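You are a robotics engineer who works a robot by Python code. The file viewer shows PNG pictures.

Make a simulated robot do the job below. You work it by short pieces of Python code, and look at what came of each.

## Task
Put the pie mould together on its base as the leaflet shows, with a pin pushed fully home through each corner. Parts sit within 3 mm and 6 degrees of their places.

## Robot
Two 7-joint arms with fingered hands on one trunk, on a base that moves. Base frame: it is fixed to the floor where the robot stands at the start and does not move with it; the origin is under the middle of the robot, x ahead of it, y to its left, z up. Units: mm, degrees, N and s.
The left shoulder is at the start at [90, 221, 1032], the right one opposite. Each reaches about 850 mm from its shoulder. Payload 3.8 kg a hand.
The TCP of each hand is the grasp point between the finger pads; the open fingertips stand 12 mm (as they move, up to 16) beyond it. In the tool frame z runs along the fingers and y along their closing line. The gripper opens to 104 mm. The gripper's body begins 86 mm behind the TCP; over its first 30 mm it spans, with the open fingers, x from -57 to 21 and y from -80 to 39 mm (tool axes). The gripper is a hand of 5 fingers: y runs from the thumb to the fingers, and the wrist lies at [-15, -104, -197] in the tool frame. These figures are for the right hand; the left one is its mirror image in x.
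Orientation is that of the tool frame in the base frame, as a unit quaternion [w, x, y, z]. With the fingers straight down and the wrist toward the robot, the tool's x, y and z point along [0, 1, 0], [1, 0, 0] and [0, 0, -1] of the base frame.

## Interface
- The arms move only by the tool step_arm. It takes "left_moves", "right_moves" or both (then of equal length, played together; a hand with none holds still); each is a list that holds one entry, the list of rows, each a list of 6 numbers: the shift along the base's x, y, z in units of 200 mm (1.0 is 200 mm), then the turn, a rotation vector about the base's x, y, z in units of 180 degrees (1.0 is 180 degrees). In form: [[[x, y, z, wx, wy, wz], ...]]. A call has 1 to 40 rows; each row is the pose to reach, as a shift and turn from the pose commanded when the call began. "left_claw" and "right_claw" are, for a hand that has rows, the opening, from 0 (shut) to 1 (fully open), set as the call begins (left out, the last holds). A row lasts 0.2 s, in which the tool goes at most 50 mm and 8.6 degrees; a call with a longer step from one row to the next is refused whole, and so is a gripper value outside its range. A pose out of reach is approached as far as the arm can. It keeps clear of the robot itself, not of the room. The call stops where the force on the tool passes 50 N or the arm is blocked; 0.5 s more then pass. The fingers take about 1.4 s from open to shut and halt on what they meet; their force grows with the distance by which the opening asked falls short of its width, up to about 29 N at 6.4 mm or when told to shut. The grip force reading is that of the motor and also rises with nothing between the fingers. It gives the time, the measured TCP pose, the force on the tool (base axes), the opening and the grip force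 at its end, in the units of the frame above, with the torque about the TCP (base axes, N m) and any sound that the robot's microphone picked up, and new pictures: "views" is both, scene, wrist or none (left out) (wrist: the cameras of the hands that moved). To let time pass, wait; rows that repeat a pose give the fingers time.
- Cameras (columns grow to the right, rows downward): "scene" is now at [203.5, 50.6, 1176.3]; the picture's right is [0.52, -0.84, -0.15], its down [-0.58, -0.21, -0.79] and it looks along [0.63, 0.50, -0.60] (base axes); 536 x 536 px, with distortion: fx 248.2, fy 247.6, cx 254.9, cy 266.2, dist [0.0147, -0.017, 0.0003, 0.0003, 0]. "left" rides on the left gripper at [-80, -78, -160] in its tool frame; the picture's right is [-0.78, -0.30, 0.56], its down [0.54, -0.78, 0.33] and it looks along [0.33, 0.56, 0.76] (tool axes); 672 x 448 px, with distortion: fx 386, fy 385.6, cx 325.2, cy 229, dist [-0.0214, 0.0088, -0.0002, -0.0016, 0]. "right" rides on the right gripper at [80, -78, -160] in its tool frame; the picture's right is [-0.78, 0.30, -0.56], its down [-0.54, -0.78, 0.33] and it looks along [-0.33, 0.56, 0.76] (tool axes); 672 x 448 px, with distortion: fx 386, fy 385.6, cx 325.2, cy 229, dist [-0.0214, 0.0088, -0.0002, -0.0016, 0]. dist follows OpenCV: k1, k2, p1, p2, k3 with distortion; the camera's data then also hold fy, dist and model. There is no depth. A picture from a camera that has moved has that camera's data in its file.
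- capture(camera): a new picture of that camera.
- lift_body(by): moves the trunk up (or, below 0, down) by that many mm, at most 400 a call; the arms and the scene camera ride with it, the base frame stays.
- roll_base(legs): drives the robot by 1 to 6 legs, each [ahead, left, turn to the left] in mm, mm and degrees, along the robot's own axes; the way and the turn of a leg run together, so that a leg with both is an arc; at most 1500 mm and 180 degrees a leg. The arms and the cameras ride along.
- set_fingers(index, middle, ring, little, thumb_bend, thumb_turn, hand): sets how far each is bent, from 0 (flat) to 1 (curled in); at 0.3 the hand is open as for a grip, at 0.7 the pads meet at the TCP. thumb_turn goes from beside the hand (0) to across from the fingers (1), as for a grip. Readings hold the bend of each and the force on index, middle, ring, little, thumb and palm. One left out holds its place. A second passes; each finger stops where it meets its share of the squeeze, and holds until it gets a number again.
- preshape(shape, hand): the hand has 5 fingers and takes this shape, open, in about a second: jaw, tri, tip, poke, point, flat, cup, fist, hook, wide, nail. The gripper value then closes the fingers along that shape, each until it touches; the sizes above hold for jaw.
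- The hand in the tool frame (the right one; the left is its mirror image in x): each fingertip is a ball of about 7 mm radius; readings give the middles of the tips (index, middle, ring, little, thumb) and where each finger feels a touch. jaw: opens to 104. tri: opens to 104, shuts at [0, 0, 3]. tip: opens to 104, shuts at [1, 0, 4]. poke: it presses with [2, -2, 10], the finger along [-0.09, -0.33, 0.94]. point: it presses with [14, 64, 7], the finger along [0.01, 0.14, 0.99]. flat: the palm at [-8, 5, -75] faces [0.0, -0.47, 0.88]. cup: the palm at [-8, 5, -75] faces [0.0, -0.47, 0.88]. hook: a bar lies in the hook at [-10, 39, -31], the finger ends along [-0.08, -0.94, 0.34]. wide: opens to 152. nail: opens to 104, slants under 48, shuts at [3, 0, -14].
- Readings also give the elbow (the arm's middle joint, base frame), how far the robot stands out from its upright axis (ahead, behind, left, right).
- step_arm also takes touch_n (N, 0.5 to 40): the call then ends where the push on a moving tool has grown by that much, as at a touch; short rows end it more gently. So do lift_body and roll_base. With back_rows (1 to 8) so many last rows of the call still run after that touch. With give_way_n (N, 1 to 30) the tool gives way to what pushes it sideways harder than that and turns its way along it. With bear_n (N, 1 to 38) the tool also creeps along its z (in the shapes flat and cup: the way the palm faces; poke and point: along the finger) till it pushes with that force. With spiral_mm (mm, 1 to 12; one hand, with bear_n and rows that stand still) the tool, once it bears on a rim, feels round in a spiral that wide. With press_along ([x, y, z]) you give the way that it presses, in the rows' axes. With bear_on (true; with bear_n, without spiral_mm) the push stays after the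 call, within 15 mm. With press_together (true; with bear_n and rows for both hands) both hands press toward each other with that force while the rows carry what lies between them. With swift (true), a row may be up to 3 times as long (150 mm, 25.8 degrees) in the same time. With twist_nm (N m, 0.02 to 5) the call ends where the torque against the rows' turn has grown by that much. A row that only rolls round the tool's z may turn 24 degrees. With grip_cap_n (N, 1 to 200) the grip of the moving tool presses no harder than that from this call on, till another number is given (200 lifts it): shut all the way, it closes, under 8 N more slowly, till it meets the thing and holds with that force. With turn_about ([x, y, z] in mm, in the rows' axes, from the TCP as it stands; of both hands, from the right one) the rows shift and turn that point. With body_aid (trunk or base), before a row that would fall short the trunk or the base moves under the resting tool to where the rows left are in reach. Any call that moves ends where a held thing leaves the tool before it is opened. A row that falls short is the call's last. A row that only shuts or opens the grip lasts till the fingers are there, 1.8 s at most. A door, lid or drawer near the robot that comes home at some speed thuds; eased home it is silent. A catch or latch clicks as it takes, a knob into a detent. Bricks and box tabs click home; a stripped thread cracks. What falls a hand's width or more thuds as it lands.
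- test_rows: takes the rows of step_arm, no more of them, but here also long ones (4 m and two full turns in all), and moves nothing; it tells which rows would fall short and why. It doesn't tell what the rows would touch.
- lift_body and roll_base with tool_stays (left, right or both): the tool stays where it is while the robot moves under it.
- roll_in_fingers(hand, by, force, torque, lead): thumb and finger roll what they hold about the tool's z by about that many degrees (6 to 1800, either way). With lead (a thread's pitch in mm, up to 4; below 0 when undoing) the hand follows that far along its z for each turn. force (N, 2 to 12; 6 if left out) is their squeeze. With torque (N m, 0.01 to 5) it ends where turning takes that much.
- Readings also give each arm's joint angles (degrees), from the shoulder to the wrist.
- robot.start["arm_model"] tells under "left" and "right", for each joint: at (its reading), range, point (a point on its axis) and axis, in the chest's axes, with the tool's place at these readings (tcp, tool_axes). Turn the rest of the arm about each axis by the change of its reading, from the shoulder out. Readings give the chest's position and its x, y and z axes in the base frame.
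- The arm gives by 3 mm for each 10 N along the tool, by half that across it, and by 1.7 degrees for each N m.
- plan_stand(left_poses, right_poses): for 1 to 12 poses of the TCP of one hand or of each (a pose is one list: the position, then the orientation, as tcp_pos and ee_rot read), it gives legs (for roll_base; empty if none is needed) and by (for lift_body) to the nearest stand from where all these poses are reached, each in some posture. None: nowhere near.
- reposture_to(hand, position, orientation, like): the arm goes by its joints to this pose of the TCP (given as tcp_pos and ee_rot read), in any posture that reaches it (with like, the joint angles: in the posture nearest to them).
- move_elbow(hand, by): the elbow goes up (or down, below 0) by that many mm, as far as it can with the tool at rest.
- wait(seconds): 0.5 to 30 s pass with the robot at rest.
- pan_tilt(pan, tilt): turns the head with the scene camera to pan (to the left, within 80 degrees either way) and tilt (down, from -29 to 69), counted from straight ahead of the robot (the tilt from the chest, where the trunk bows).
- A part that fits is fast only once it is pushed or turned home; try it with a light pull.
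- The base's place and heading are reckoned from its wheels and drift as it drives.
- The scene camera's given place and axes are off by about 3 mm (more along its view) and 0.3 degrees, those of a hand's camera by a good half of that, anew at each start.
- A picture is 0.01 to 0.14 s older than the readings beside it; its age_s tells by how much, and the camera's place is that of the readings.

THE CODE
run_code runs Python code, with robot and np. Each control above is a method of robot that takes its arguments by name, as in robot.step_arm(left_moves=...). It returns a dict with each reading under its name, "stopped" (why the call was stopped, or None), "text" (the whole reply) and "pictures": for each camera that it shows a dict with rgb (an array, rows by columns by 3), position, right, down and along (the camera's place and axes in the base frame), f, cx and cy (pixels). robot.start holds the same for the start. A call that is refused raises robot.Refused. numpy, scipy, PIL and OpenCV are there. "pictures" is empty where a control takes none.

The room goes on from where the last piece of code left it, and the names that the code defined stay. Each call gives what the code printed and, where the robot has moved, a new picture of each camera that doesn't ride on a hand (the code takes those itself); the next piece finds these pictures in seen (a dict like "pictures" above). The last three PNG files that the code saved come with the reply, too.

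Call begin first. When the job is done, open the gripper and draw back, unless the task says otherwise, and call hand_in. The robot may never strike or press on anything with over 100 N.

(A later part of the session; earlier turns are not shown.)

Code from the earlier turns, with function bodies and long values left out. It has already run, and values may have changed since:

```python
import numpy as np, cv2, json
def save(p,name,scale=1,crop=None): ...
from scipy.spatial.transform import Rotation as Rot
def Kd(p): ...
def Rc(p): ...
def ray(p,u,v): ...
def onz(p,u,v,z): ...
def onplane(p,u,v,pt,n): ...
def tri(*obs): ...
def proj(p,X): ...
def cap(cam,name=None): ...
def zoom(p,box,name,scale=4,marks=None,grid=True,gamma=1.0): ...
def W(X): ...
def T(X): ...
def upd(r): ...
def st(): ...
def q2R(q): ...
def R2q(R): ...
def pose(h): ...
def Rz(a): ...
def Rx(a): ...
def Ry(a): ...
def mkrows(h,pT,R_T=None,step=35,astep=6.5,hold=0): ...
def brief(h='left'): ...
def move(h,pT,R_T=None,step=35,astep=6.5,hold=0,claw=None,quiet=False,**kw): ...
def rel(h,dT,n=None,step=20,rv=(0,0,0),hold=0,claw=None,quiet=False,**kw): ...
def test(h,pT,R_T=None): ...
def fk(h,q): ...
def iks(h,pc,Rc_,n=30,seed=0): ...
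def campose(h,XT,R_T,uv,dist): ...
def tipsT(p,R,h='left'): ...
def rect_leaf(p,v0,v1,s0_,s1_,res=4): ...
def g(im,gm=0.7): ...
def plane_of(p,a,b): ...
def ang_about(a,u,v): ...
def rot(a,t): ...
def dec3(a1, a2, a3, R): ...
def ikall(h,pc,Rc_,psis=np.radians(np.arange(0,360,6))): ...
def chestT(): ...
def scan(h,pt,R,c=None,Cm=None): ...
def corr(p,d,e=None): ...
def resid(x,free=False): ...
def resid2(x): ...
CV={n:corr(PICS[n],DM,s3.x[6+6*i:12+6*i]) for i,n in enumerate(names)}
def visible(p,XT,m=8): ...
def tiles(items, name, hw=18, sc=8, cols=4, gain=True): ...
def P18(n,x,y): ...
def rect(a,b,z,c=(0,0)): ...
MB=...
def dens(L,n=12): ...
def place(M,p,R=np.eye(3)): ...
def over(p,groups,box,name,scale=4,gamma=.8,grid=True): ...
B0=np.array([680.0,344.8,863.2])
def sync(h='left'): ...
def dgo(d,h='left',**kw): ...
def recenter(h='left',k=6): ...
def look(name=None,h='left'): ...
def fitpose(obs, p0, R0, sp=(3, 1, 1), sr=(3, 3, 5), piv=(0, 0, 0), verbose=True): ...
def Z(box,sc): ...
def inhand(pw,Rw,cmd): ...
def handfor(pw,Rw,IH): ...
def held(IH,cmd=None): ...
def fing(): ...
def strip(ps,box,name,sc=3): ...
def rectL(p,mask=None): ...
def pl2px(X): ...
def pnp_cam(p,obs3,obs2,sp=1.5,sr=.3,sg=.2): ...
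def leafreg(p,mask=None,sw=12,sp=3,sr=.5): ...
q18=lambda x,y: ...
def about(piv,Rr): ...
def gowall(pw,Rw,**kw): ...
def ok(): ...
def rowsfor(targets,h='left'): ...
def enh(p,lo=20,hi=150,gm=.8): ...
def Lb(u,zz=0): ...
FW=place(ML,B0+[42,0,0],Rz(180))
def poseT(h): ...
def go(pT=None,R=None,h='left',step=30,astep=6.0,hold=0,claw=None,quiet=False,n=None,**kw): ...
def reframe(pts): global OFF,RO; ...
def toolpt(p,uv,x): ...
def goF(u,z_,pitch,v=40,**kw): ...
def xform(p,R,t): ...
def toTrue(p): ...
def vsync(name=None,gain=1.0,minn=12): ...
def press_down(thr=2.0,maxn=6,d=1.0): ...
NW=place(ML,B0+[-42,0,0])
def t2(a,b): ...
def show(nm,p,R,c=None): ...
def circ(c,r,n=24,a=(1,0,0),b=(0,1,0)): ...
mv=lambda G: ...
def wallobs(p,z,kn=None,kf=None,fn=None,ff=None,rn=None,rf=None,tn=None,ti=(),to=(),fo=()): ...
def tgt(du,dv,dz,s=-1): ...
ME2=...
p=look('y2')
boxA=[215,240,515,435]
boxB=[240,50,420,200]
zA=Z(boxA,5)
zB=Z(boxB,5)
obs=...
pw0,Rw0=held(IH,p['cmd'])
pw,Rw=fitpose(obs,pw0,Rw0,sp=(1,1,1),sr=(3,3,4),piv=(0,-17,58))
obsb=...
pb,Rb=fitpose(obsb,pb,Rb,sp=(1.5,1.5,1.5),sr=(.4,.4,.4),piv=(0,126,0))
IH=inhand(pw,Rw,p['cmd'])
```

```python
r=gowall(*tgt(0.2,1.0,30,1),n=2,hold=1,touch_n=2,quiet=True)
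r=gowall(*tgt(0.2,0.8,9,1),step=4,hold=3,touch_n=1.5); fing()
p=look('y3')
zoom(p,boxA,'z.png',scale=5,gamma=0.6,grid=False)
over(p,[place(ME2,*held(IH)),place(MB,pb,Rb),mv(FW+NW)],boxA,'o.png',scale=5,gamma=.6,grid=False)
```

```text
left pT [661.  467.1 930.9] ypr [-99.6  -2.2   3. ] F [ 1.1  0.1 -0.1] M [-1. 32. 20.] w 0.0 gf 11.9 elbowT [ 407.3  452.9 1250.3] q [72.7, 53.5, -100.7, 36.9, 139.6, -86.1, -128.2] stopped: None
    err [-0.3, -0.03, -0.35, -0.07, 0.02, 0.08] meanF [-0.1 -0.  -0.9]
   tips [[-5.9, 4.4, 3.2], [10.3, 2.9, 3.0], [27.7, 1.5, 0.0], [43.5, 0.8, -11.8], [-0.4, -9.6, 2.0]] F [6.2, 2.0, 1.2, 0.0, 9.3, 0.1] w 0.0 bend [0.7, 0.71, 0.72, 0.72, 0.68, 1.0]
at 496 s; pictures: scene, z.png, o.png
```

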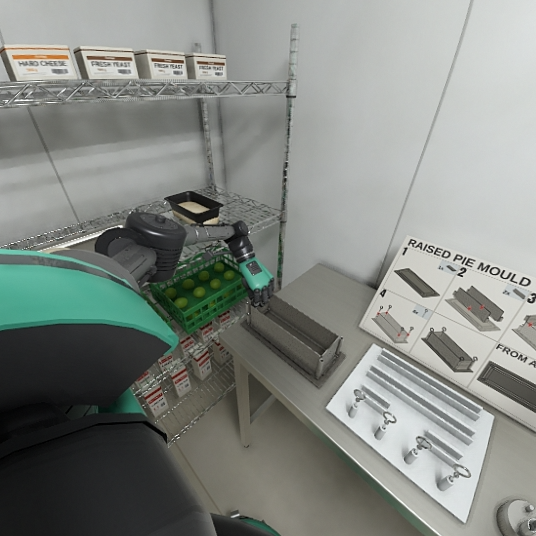

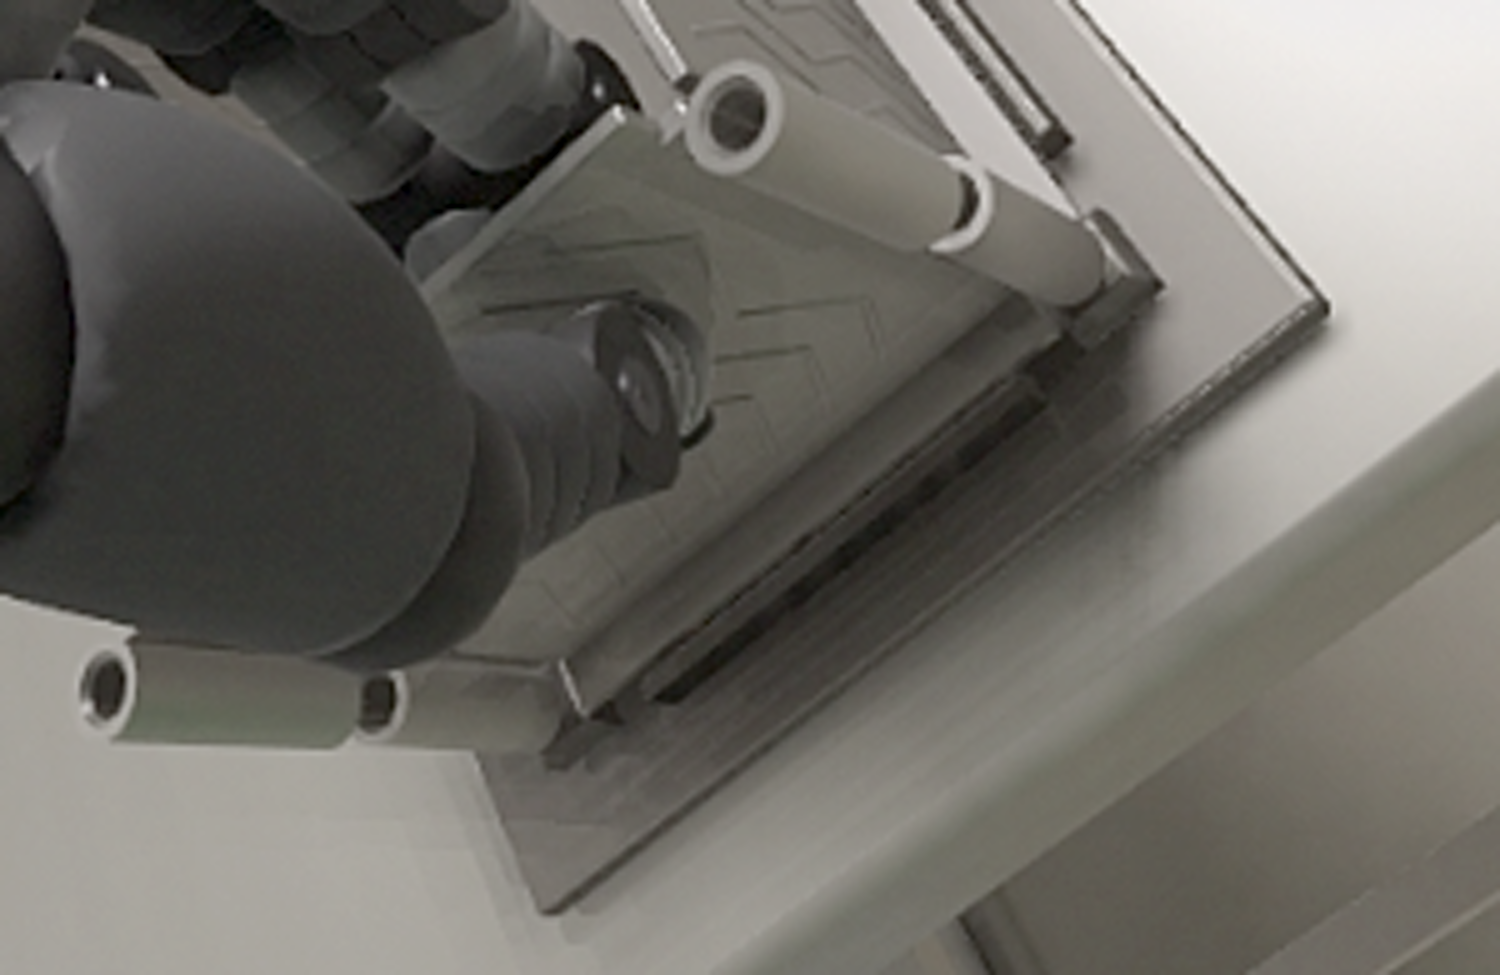

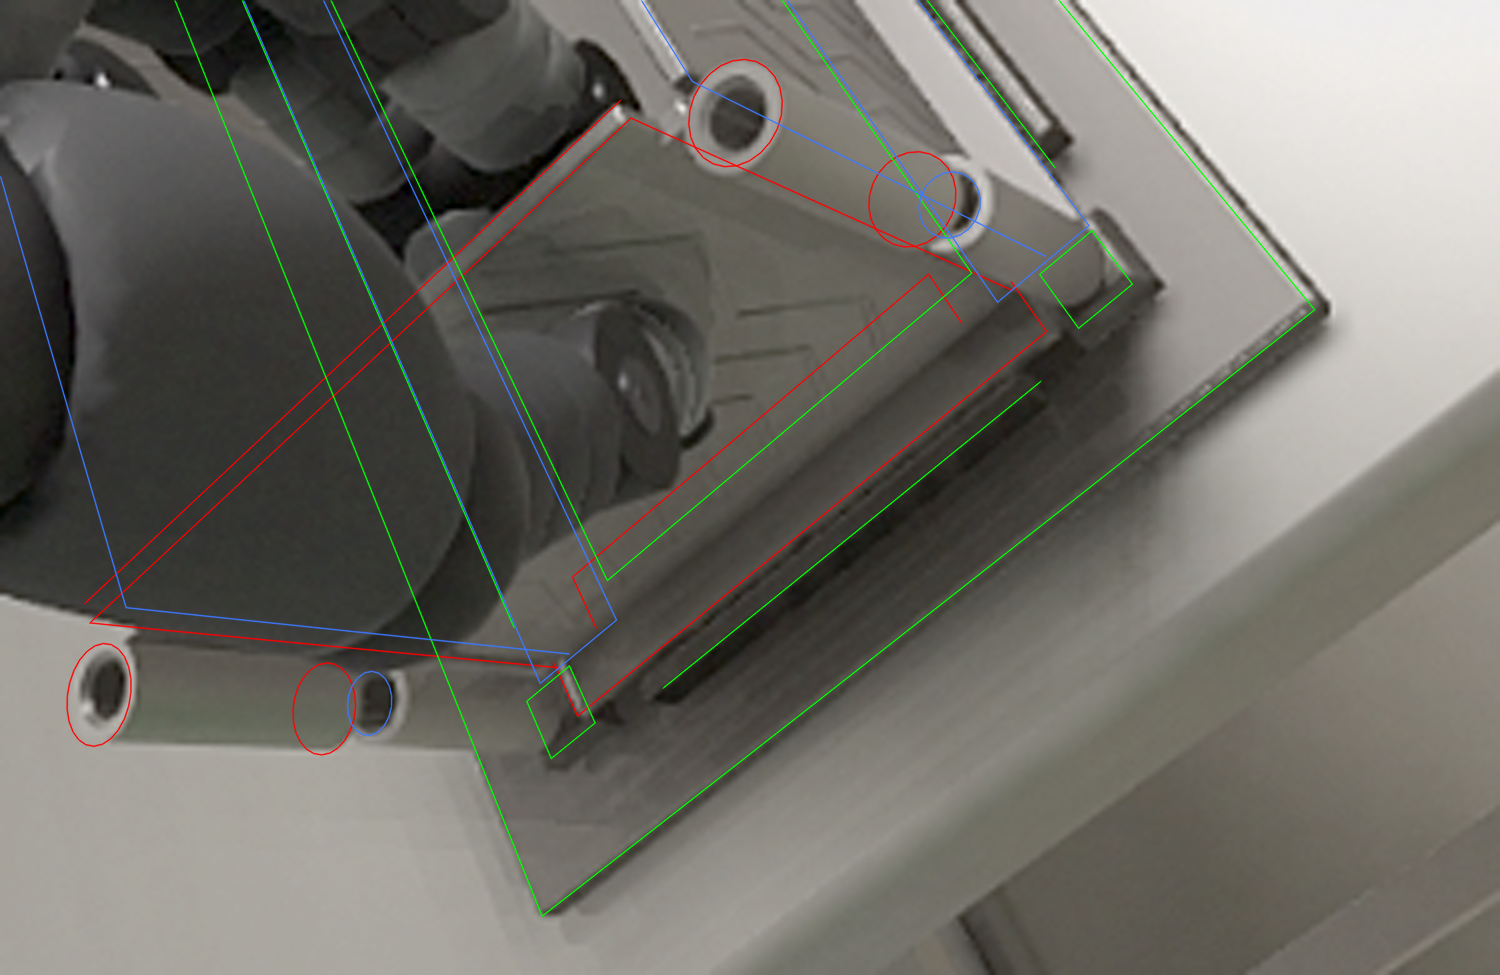

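```python
obs=wallobs(p,zA,kn=(734,118),kf=(107,691),fn=(1060,335),ff=(584,715),rf=(561,660),tn=(619,113),ti=[(595,124),(422,285)],to=[(595,148),(440,296)],fo=[(900,461),(750,581)])
pw0,Rw0=held(IH,p['cmd'])
pw,Rw=fitpose(obs,pw0,Rw0,sp=(.7,.7,.5),sr=(3,3,4),piv=(0,-17,58))
obsb=[(p,'p',(-64.2,144.2,0),zA(1321,302)),(p,'p',(64.2,144.2,0),zA(545,910)),(p,'p',(-46.3,126,41.3),zA(948,203),.6),(p,'p',(46.3,126,41.3),zA(376,703),.6)]
pb,Rb=fitpose(obsb,pb,Rb,sp=(1,1,1),sr=(.25,.25,.25),piv=(0,126,0))
print('rel',Rb.T@(pw-pb),Rot.from_matrix(Rb.T@Rw).as_euler('ZYX',degrees=True))
IH=inhand(pw,Rw,p['cmd'])
r=gowall(*tgt(0,0,6.5,1),n=2,hold=2,touch_n=2); 
r=gowall(*tgt(0,0,1.5,1),step=2,hold=3,touch_n=2); fing()
p=look('y4')
zoom(p,boxA,'z.png',scale=5,gamma=0.55,grid=False)
over(p,[place(ME2,*held(IH)),place(MB,pb,Rb),mv(FW+NW)],boxA,'o.png',scale=5,gamma=.55,grid=False)
```

```text
dx [-0.16, 0.32, 0.12, 0.68, 0.94, -0.88] sd [0.19, 0.24, 0.37, 0.16, 0.16, 0.2] res [-1.1, -1.0, -1.7, -1.0, -1.3, -0.2, 0.9, -0.8, 1.3, 1.7, 1.0, -0.0, 0.5, 0.7, 1.3, 0.1, -0.0, 0.2]
dx [-0.94, 0.01, 0.39, -0.2, 0.15, 0.02] sd [0.23, 0.23, 0.5, 0.22, 0.19, 0.13] res [-0.8, 0.6, 0.5, 1.1, 0.6, -0.3, -0.2, -1.8]
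rel [  0.  123.5   8.5] [-90.9   0.9  -0.8]
left pT [659.8 467.  929.3] ypr [-98.9  -2.8   3.8] F [ 0.5  1.  -1.2] M [-13.  -7.   0.] w 0.0 gf 12.4 elbowT [ 403.1  453.3 1247.4] q [72.0, 54.6, -100.1, 38.2, 140.3, -85.0, -128.3] stopped: None
    err [-0.63, 0.77, 0.22, 0.05, 0.19, -0.02] meanF [ 0.   0.7 -0.4]
!! resync stopped in row 4 (left hand): the force on the tool changed by as much as was asked; the commanded pose now lies on the row's line, as far along as the tool got [ 0.7 -0.1  1.7  0.   0.2 -0. ]
left pT [661.1 466.1 925.8] ypr [-98.9  -2.8   3.8] F [ 1.   0.7 -0.5] M [-16.  15. -10.] w 0.0 gf 12.1 elbowT [ 404.9  454.6 1247.5] q [71.6, 53.9, -99.7, 37.1, 140.3, -85.2, -128.6] stopped: stopped in row 4 (left hand): the force on the tool changed by as much as was asked; the commanded pose now lies on the row's line, as far along as the tool got
    err [0.7, -0.14, 1.71, 0.05, 0.19, -0.02] meanF 
   tips [[-5.9, 4.4, 3.2], [10.3, 2.9, 3.0], [27.7, 1.5, 0.0], [43.5, 0.8, -11.8], [-0.4, -9.6, 2.0]] F [6.5, 2.1, 1.1, 0.0, 9.7, 0.0] w 0.0 bend [0.7, 0.71, 0.72, 0.72, 0.68, 1.0]
at 498 s; pictures: scene, z.png, o.png
```

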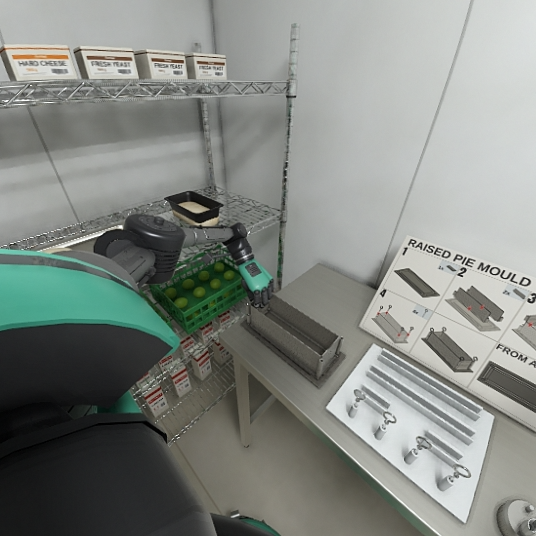

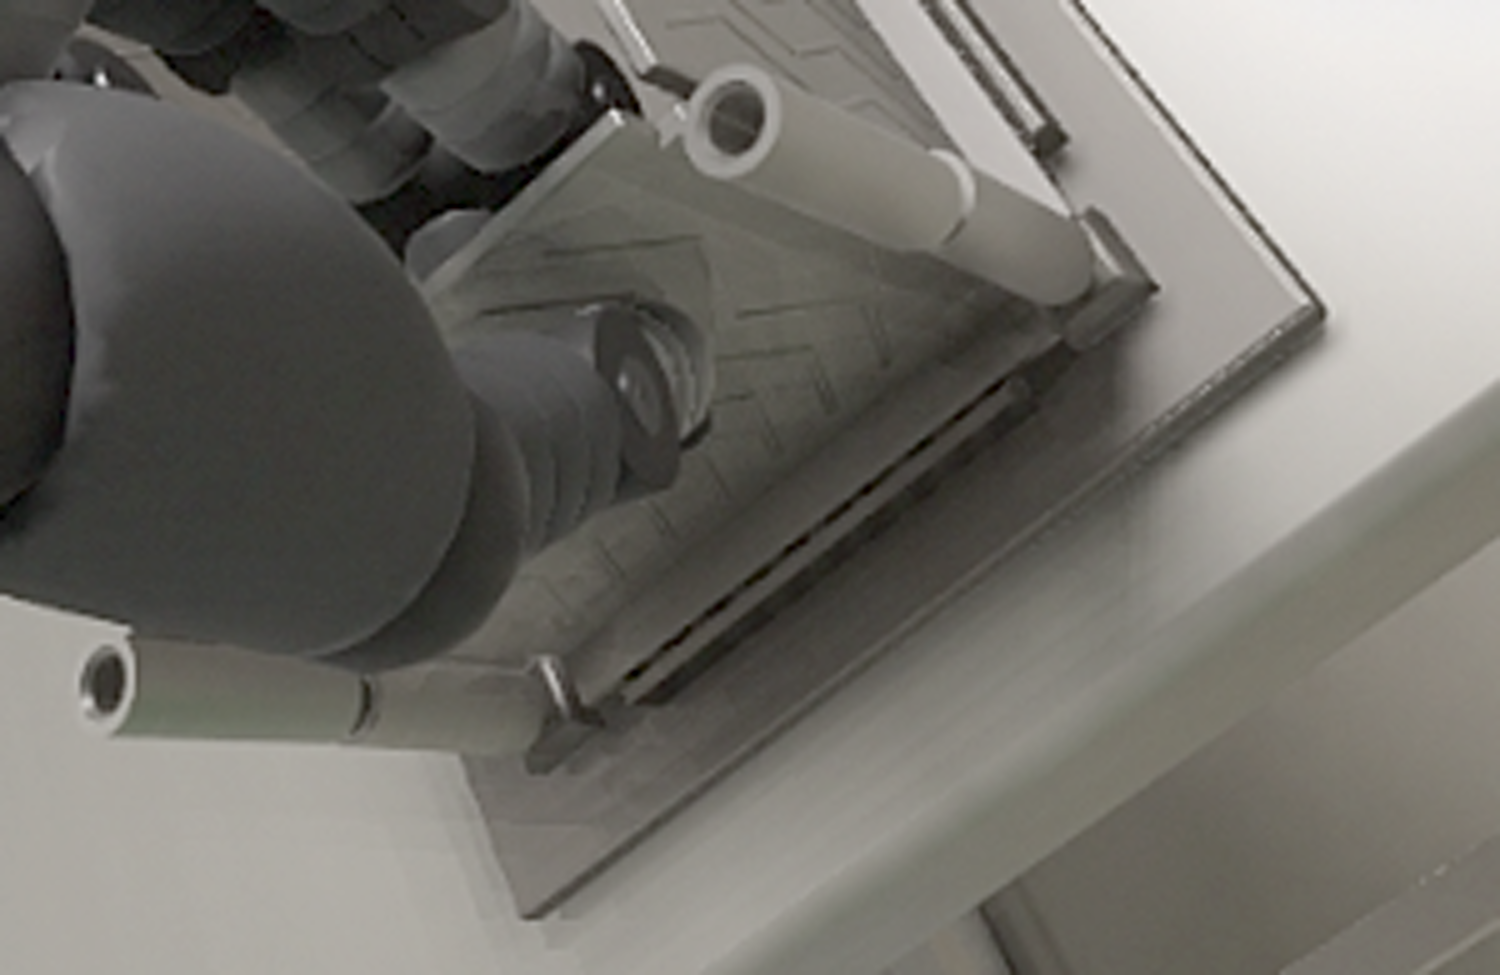

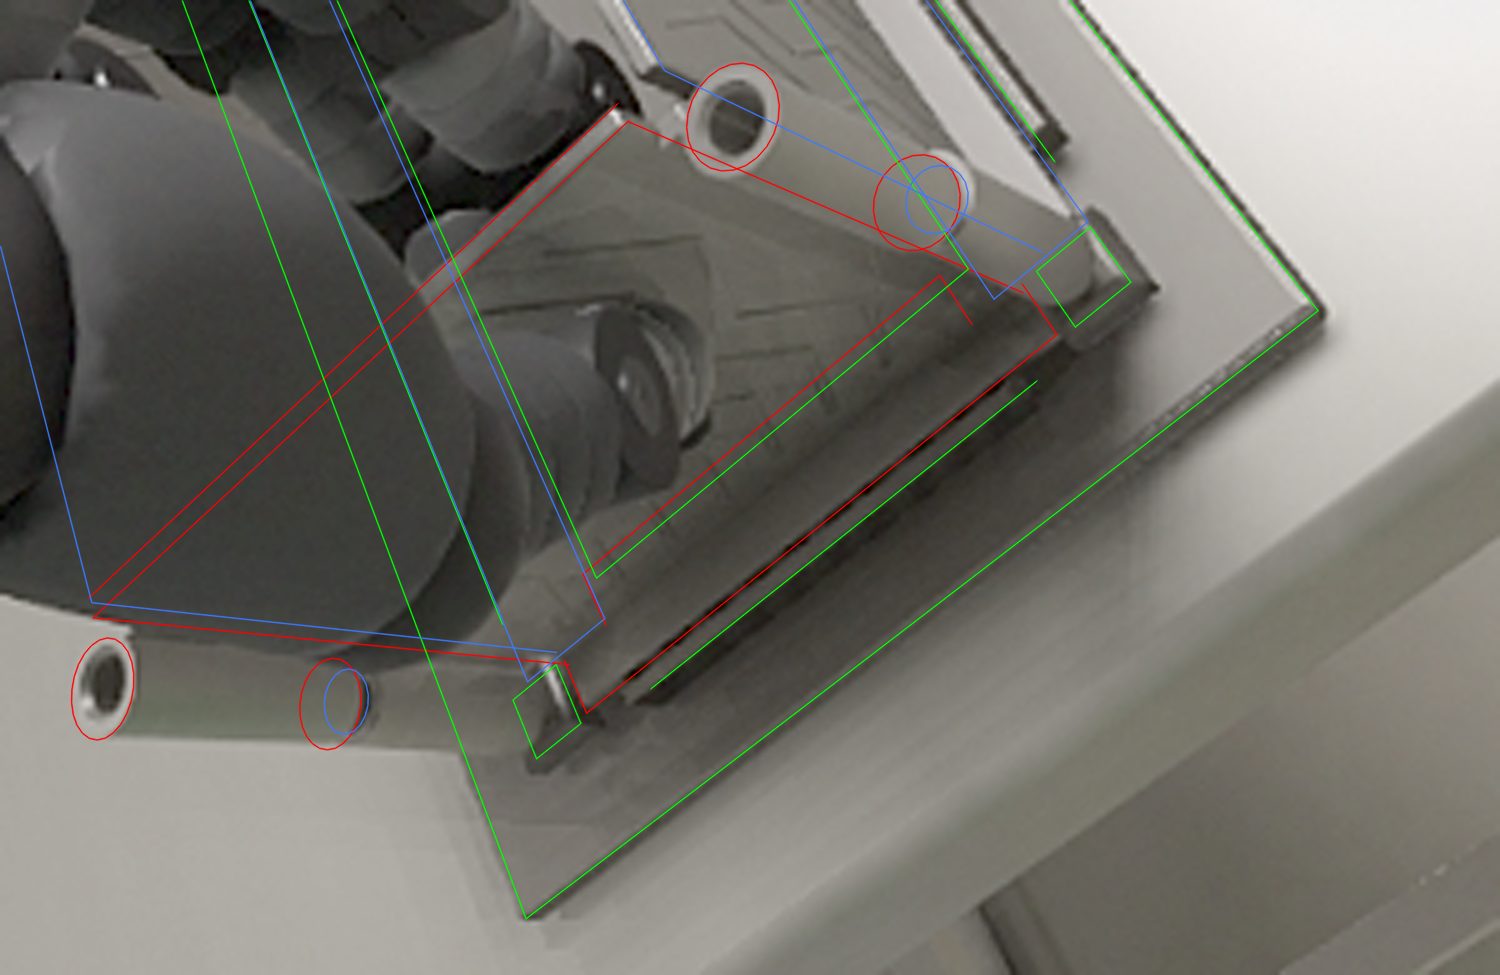

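```python
r=upd(robot.wait(seconds=0.8)); print(T(r['left_mean force']) if 'left_mean force' in r else T(r['left_force']))
print('rel',Rb.T@(held(IH)[0]-pb))
r=dgo((0,0.6,0),hold=4)
press_down(thr=1.3,maxn=7,d=0.8); fing()
p=look('y5'); print('rel',Rb.T@(held(IH)[0]-pb))
zoom(p,boxA,'z.png',scale=5,gamma=0.55,grid=False)
```

```text
[ 0.3  0.1 -0.2]
rel [  0.5 121.9   3.2]
left pT [661.1 466.1 925.9] ypr [-98.8  -2.8   3.9] F [ 0.2 -0.8 -0.7] M [13.  7. 10.] w 0.0 gf 11.8 elbowT [ 404.9  454.6 1247.5] q [71.6, 53.9, -99.7, 37.1, 140.3, -85.2, -128.6] stopped: None
    err [0.0, -0.6, 0.1, -0.03, -0.11, 0.13] meanF [ 0.6  0.2 -0.1]
  z 925.0 read [661.3 466.6 925.4] F [ 1.  -0.2  1.9] M [0. 0. 0.]
   tips [[-5.9, 4.4, 3.2], [11.1, 3.0, 2.9], [27.3, 0.5, 0.9], [43.5, 0.8, -11.8], [-0.5, -9.7, 3.4]] F [6.0, 2.5, 0.9, 0.0, 9.3, 0.0] w 0.0 bend [0.7, 0.71, 0.71, 0.72, 0.69, 1.0]
rel [  0.5 122.5   2.4]
at 501 s; pictures: scene, z.png
```

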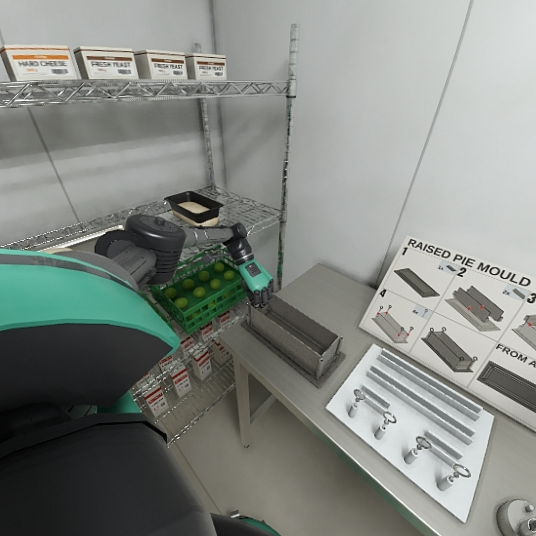

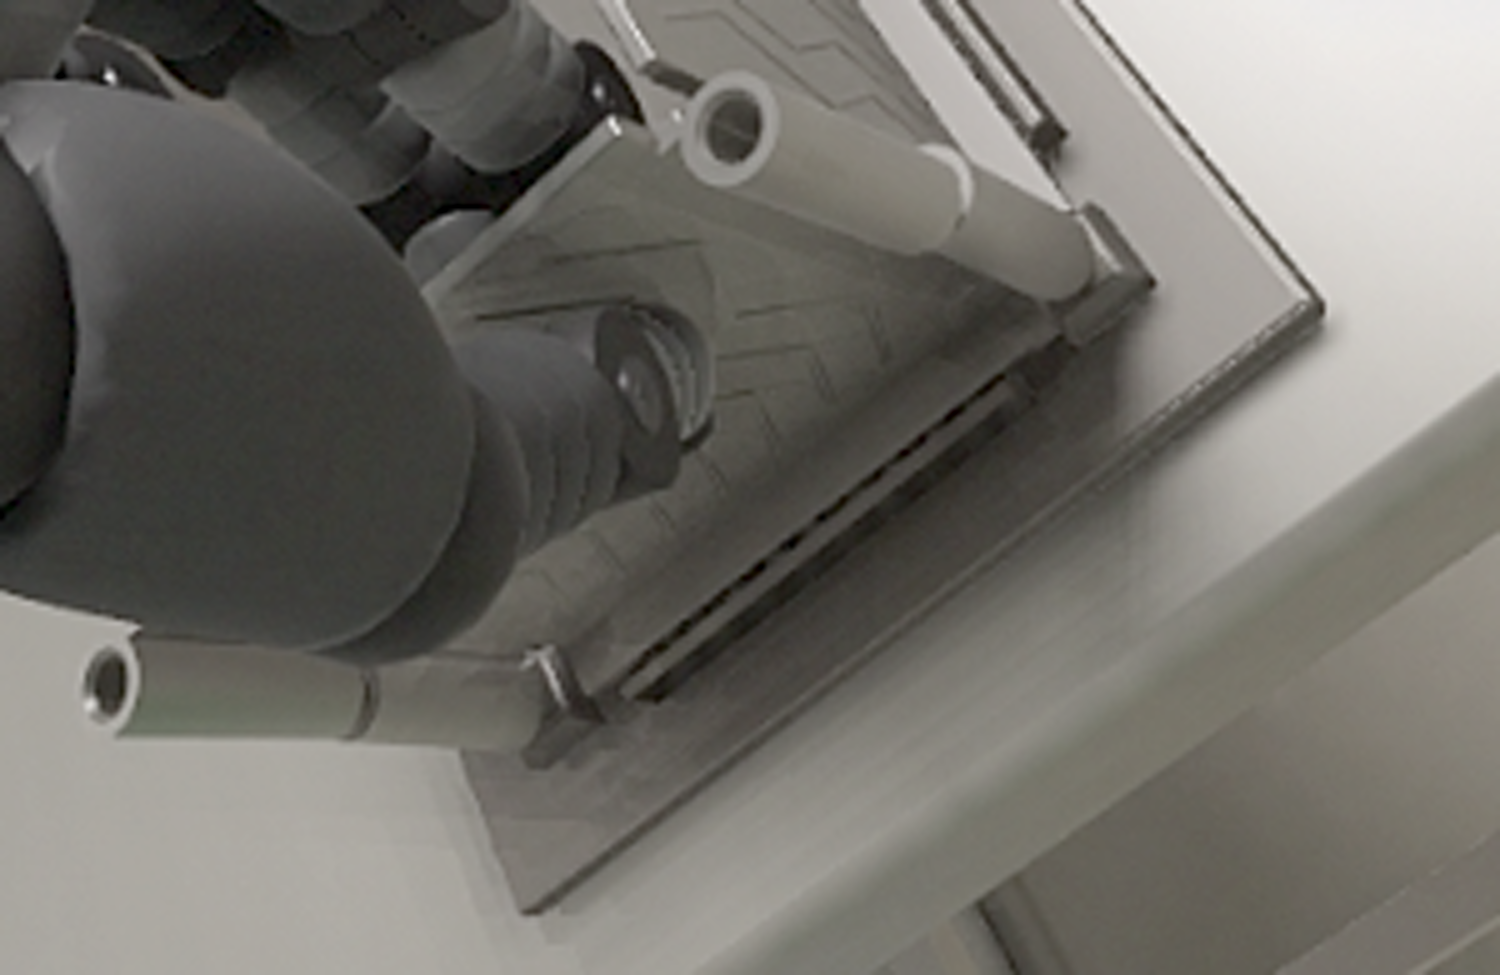

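```python
e=enh(p,10,90,0.8)
zoom(e,[385,255,465,335],'z.png',scale=13,grid=False)
zoom(e,[275,345,365,410],'z2.png',scale=13,grid=False)
obs=wallobs(p,zA,kn=(731,129),kf=(110,690),fn=(1061,338),tn=(616,124),ti=[(590,136),(422,290)],to=[(590,160),(440,300)],fo=[(900,458),(650,655)])
pw0,Rw0=held(IH,p['cmd'])
pw,Rw=fitpose(obs,pw0,Rw0,sp=(.7,.7,.7),sr=(3,3,4),piv=(0,-17,58))
obsb=[(p,'p',(-64.2,144.2,0),zA(1317,303)),(p,'p',(64.2,144.2,0),zA(524,910))]
pb2,Rb2=fitpose(obsb,pb,Rb,sp=(1,1,1),sr=(.2,.2,.2),piv=(0,126,0))
print('rel',Rb2.T@(pw-pb2),Rot.from_matrix(Rb2.T@Rw).as_euler('ZYX',degrees=True))
mv2=lambda G:[(np.array(g)-B0)@Rb2.T+pb2 for g in G]
over(e,[place(ME2,pw,Rw),place(MB,pb2,Rb2),mv2(FW+NW)],boxA,'o.png',scale=5,gamma=1,grid=False)
```

```text
dx [0.35, 0.26, -0.11, -0.39, 0.91, -0.97] sd [0.22, 0.28, 0.42, 0.18, 0.22, 0.23] res [-1.3, -0.9, -1.7, -1.4, -0.5, -1.6, 0.8, -0.1, 0.4, 0.8, 1.2, 0.6, 0.8, 0.7]
dx [-0.54, -0.07, -0.38, -0.01, -0.01, -0.09] sd [0.25, 0.24, 0.56, 0.2, 0.19, 0.13] res [-0.1, -0.2, -0.0, 0.3]
rel [  0.5 122.2   2.4] [-90.9  -0.3  -1.1]
at 501 s; pictures: z.png, z2.png, o.png
```

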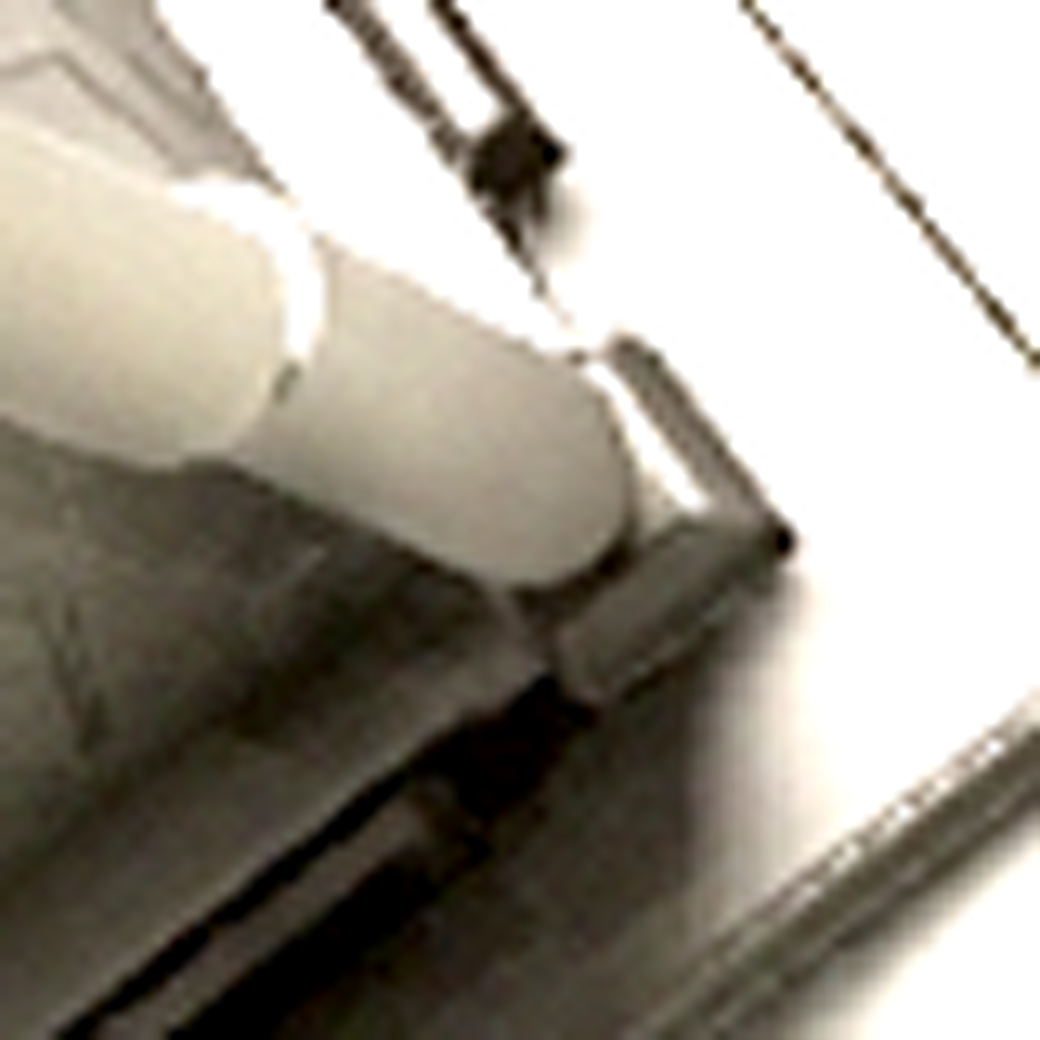

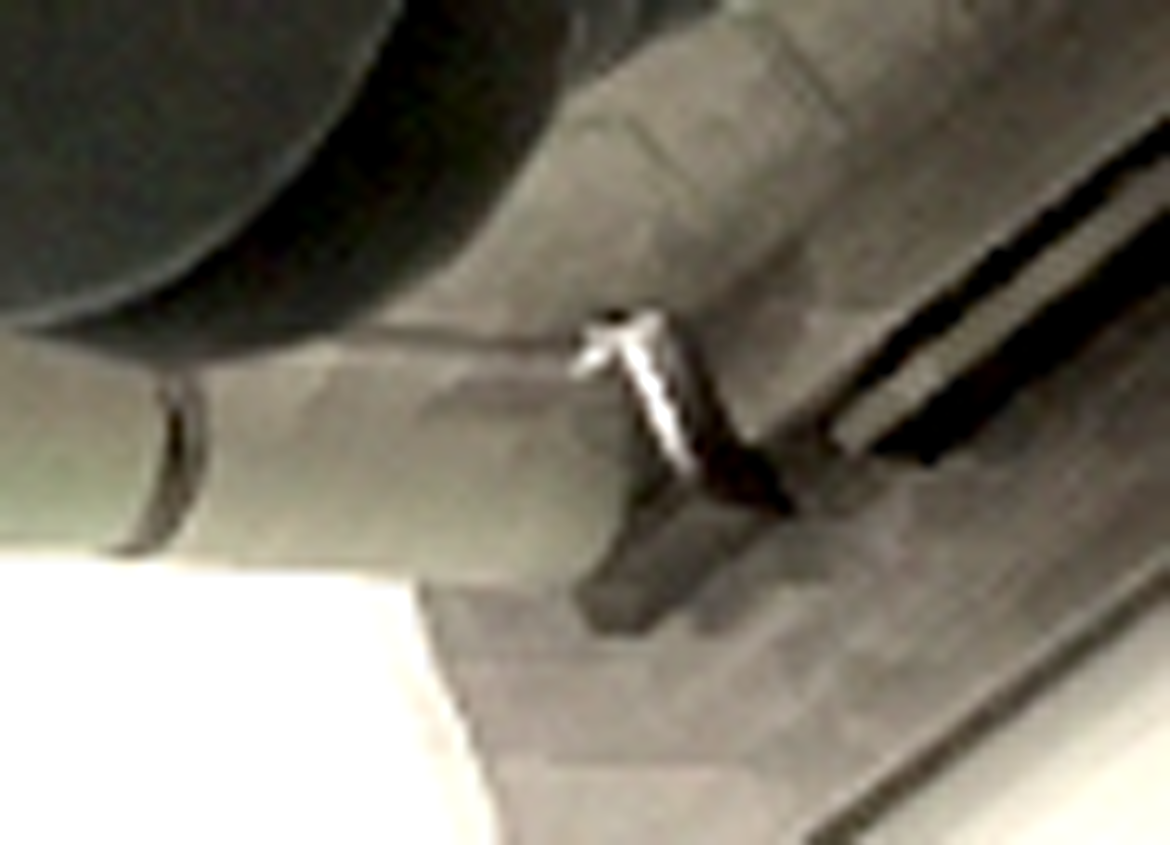

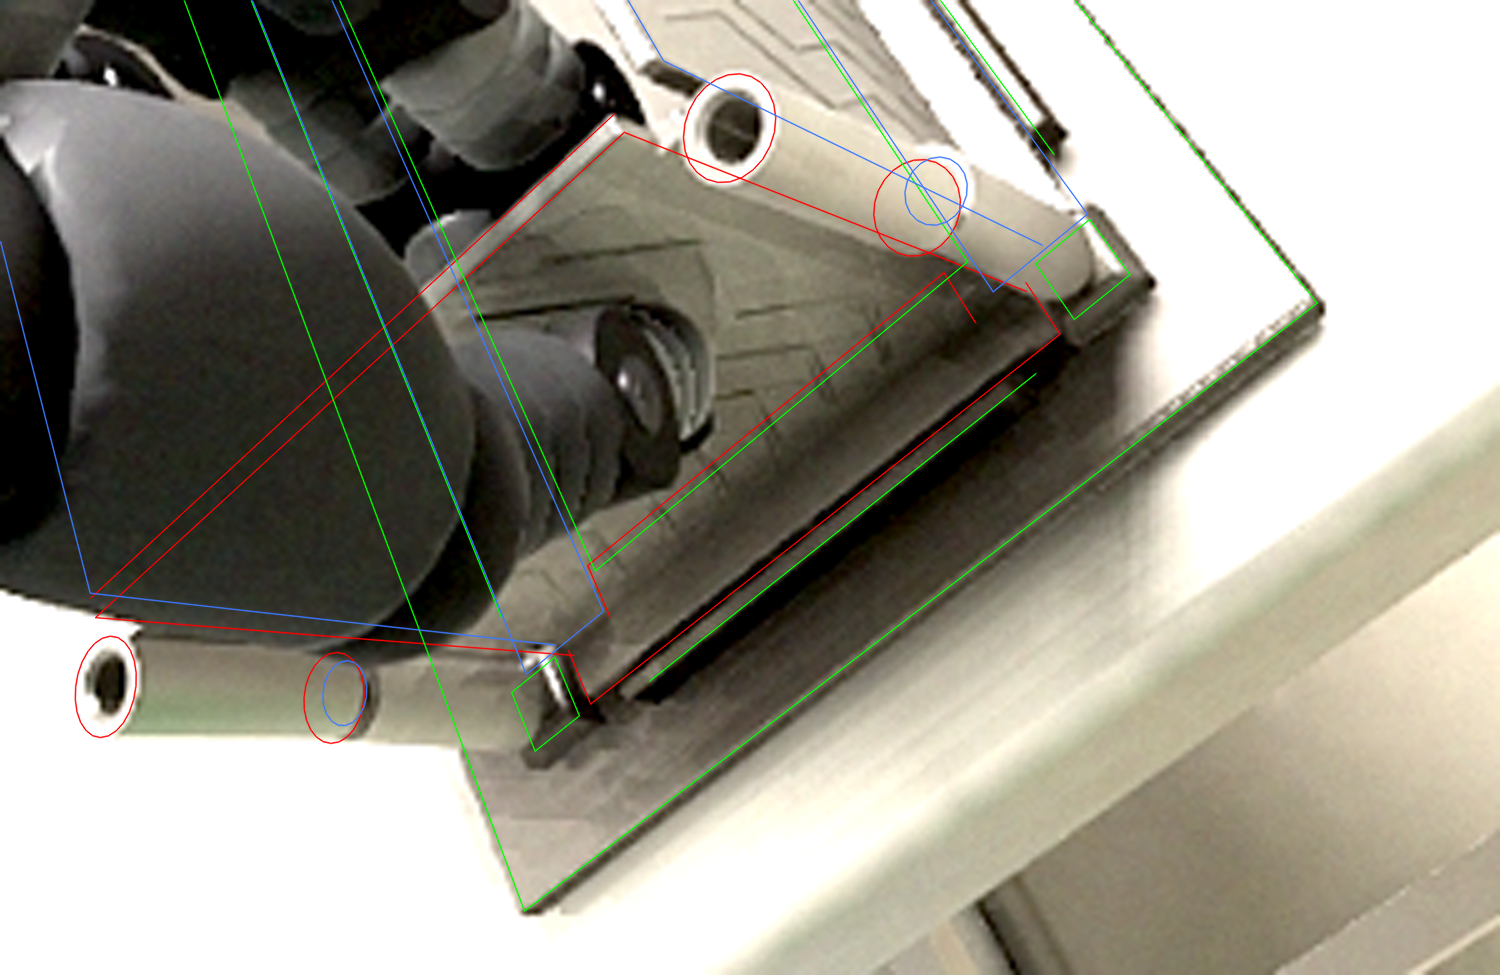

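```python
def inb(p,uv,z,pb_,Rb_): return Rb_.T@(T(onplane(p,*uv,W(pb_+Rb_@[0,0,z]),W(Rb_[:,2])))-pb_)
z1=Z([385,255],13);z2=Z([275,345],13)
print('near pad outer base',inb(p,z1(792,545),0,pb2,Rb2),'inner base',inb(p,z1(600,705),0,pb2,Rb2),'inner top',inb(p,z1(557,645),3.7,pb2,Rb2),'outer top',inb(p,z1(720,510),3.7,pb2,Rb2))
print('far pad inner base',inb(p,z2(795,510),0,pb2,Rb2),'inner top',inb(p,z2(700,485),3.7,pb2,Rb2),'outer base',inb(p,z2(640,635),0,pb2,Rb2))
for z in (3,4,5): print(z,'flange near',inb(p,z1(555,672),z,pb2,Rb2),'far',inb(p,z2(745,445),z,pb2,Rb2))
q=CV['y0']; z3=Z([215,240],5)
zoom(enh(q,10,120),[440,285,495,330],'z.png',scale=20,grid=False)
zoom(enh(q,10,120),[365,345,420,390],'z2.png',scale=20,grid=False)
```

```text
near pad outer base [-50.9 131.   -0. ] inner base [-39.4 131.2  -0. ] inner top [-40.3 129.4   3.7] outer top [-50.  129.2   3.7]
far pad inner base [ 41.4 131.   -0. ] inner top [ 43.6 128.5   3.7] outer base [ 52.9 131.1  -0. ]
3 flange near [-39.3 130.    3. ] far [ 40.7 128.    3. ]
4 flange near [-39.6 130.4   4. ] far [ 40.1 128.4   4. ]
5 flange near [-39.9 130.9   5. ] far [ 39.4 128.9   5. ]
at 501 s; pictures: z.png, z2.png
```

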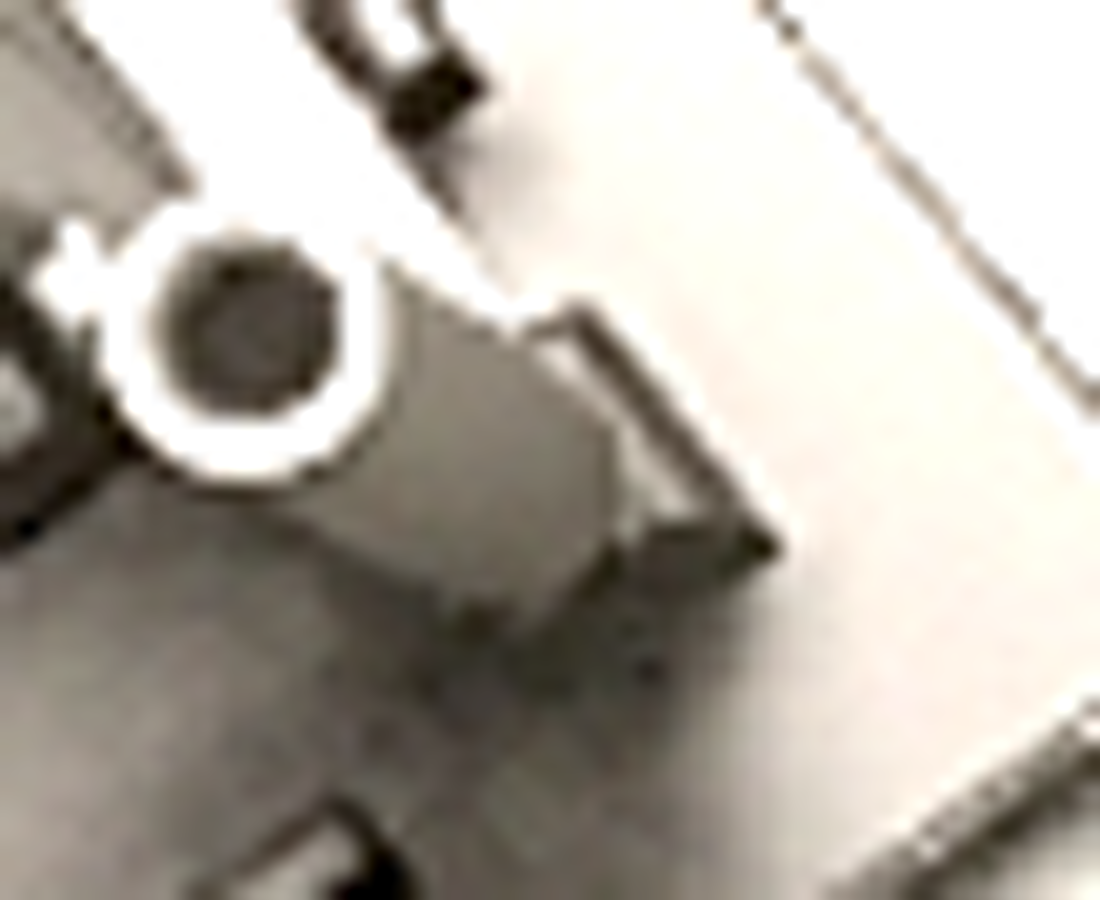

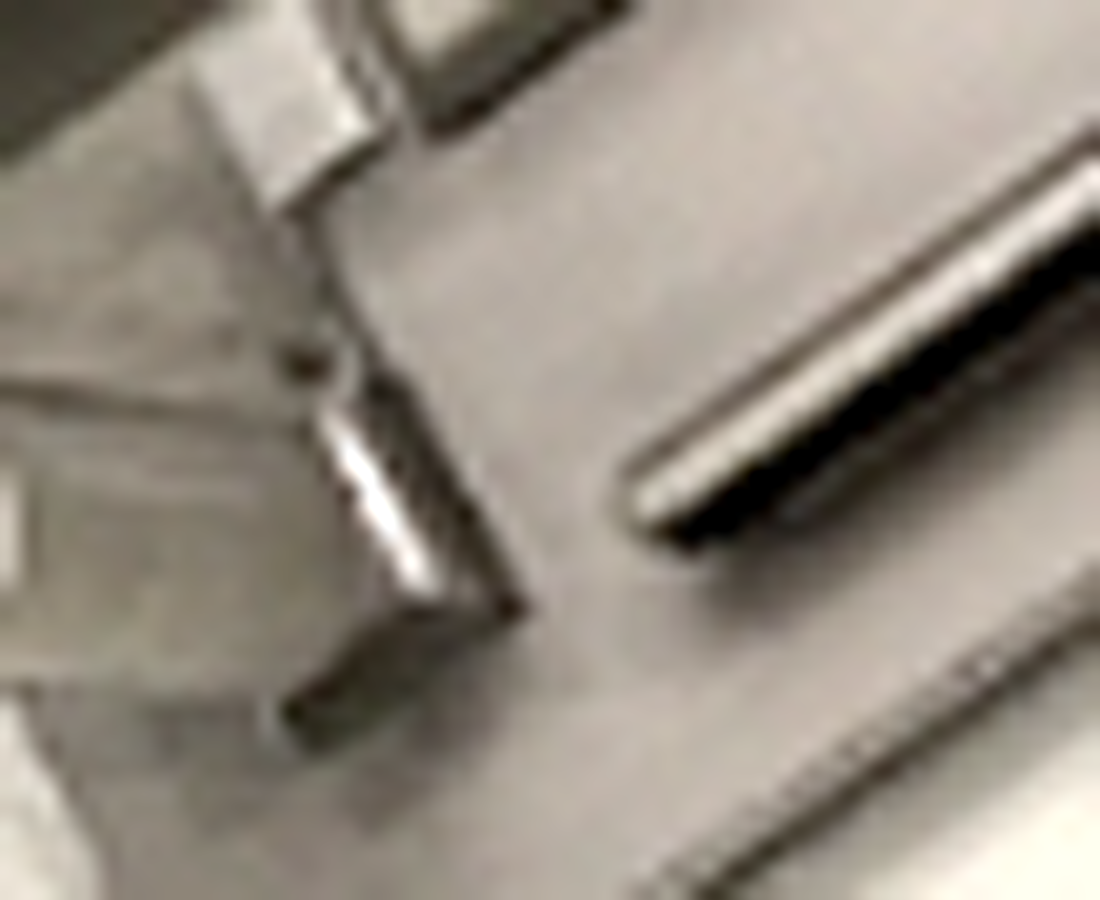

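```python
pb,Rb=pb2,Rb2
IH=inhand(pw,Rw,p['cmd'])
def tgt2(du,dv,dz,yaw=0,s=1): return pb+Rb@np.array([du,s*122+dv,dz]),Rb@Rz(-90*s+yaw)
dgo((0,0,1.5),hold=1,quiet=True)
r=gowall(*tgt2(1.1,0,4.2,0.3),n=2,hold=4); 
for z in (3.0,2.0,1.0,0.2,-0.6,-1.4):
    r=gowall(*tgt2(1.1,0,z,0.3),n=1,hold=4,touch_n=4,quiet=True); F=T(r['left_mean force']) if 'left_mean force' in r else T(r['left_force'])
    print(z,F)
    if r['stopped'] or F[2]>1.3: break
fing()
p=look('y6'); print('rel',Rb.T@(held(IH)[0]-pb))
zoom(p,boxA,'z.png',scale=5,gamma=0.55,grid=False)
```

```text
left pT [660.3 466.2 928. ] ypr [-98.   -2.2   4.8] F [ 0.2  0.8 -0.7] M [-18. -26.  10.] w 0.0 gf 12.3 elbowT [ 396.5  459.2 1251.3] q [71.8, 56.3, -99.4, 41.3, 139.9, -82.5, -127.3] stopped: None
    err [-0.34, 0.34, 1.54, 0.07, -0.02, -0.24] meanF [-0.2  0.5 -0.6]
3.0 [ 0.4 -0.1  0.2]
2.0 [1.4 0.2 3. ]
   tips [[-7.0, 4.0, 4.6], [11.6, 2.7, 1.7], [27.3, 0.5, 0.9], [43.5, 0.8, -11.8], [-0.5, -9.8, 3.2]] F [6.0, 2.6, 1.0, 0.0, 10.1, 0.1] w 0.0 bend [0.7, 0.72, 0.71, 0.72, 0.69, 1.0]
rel [  1.1 122.    2. ]
at 506 s; pictures: scene, z.png
```

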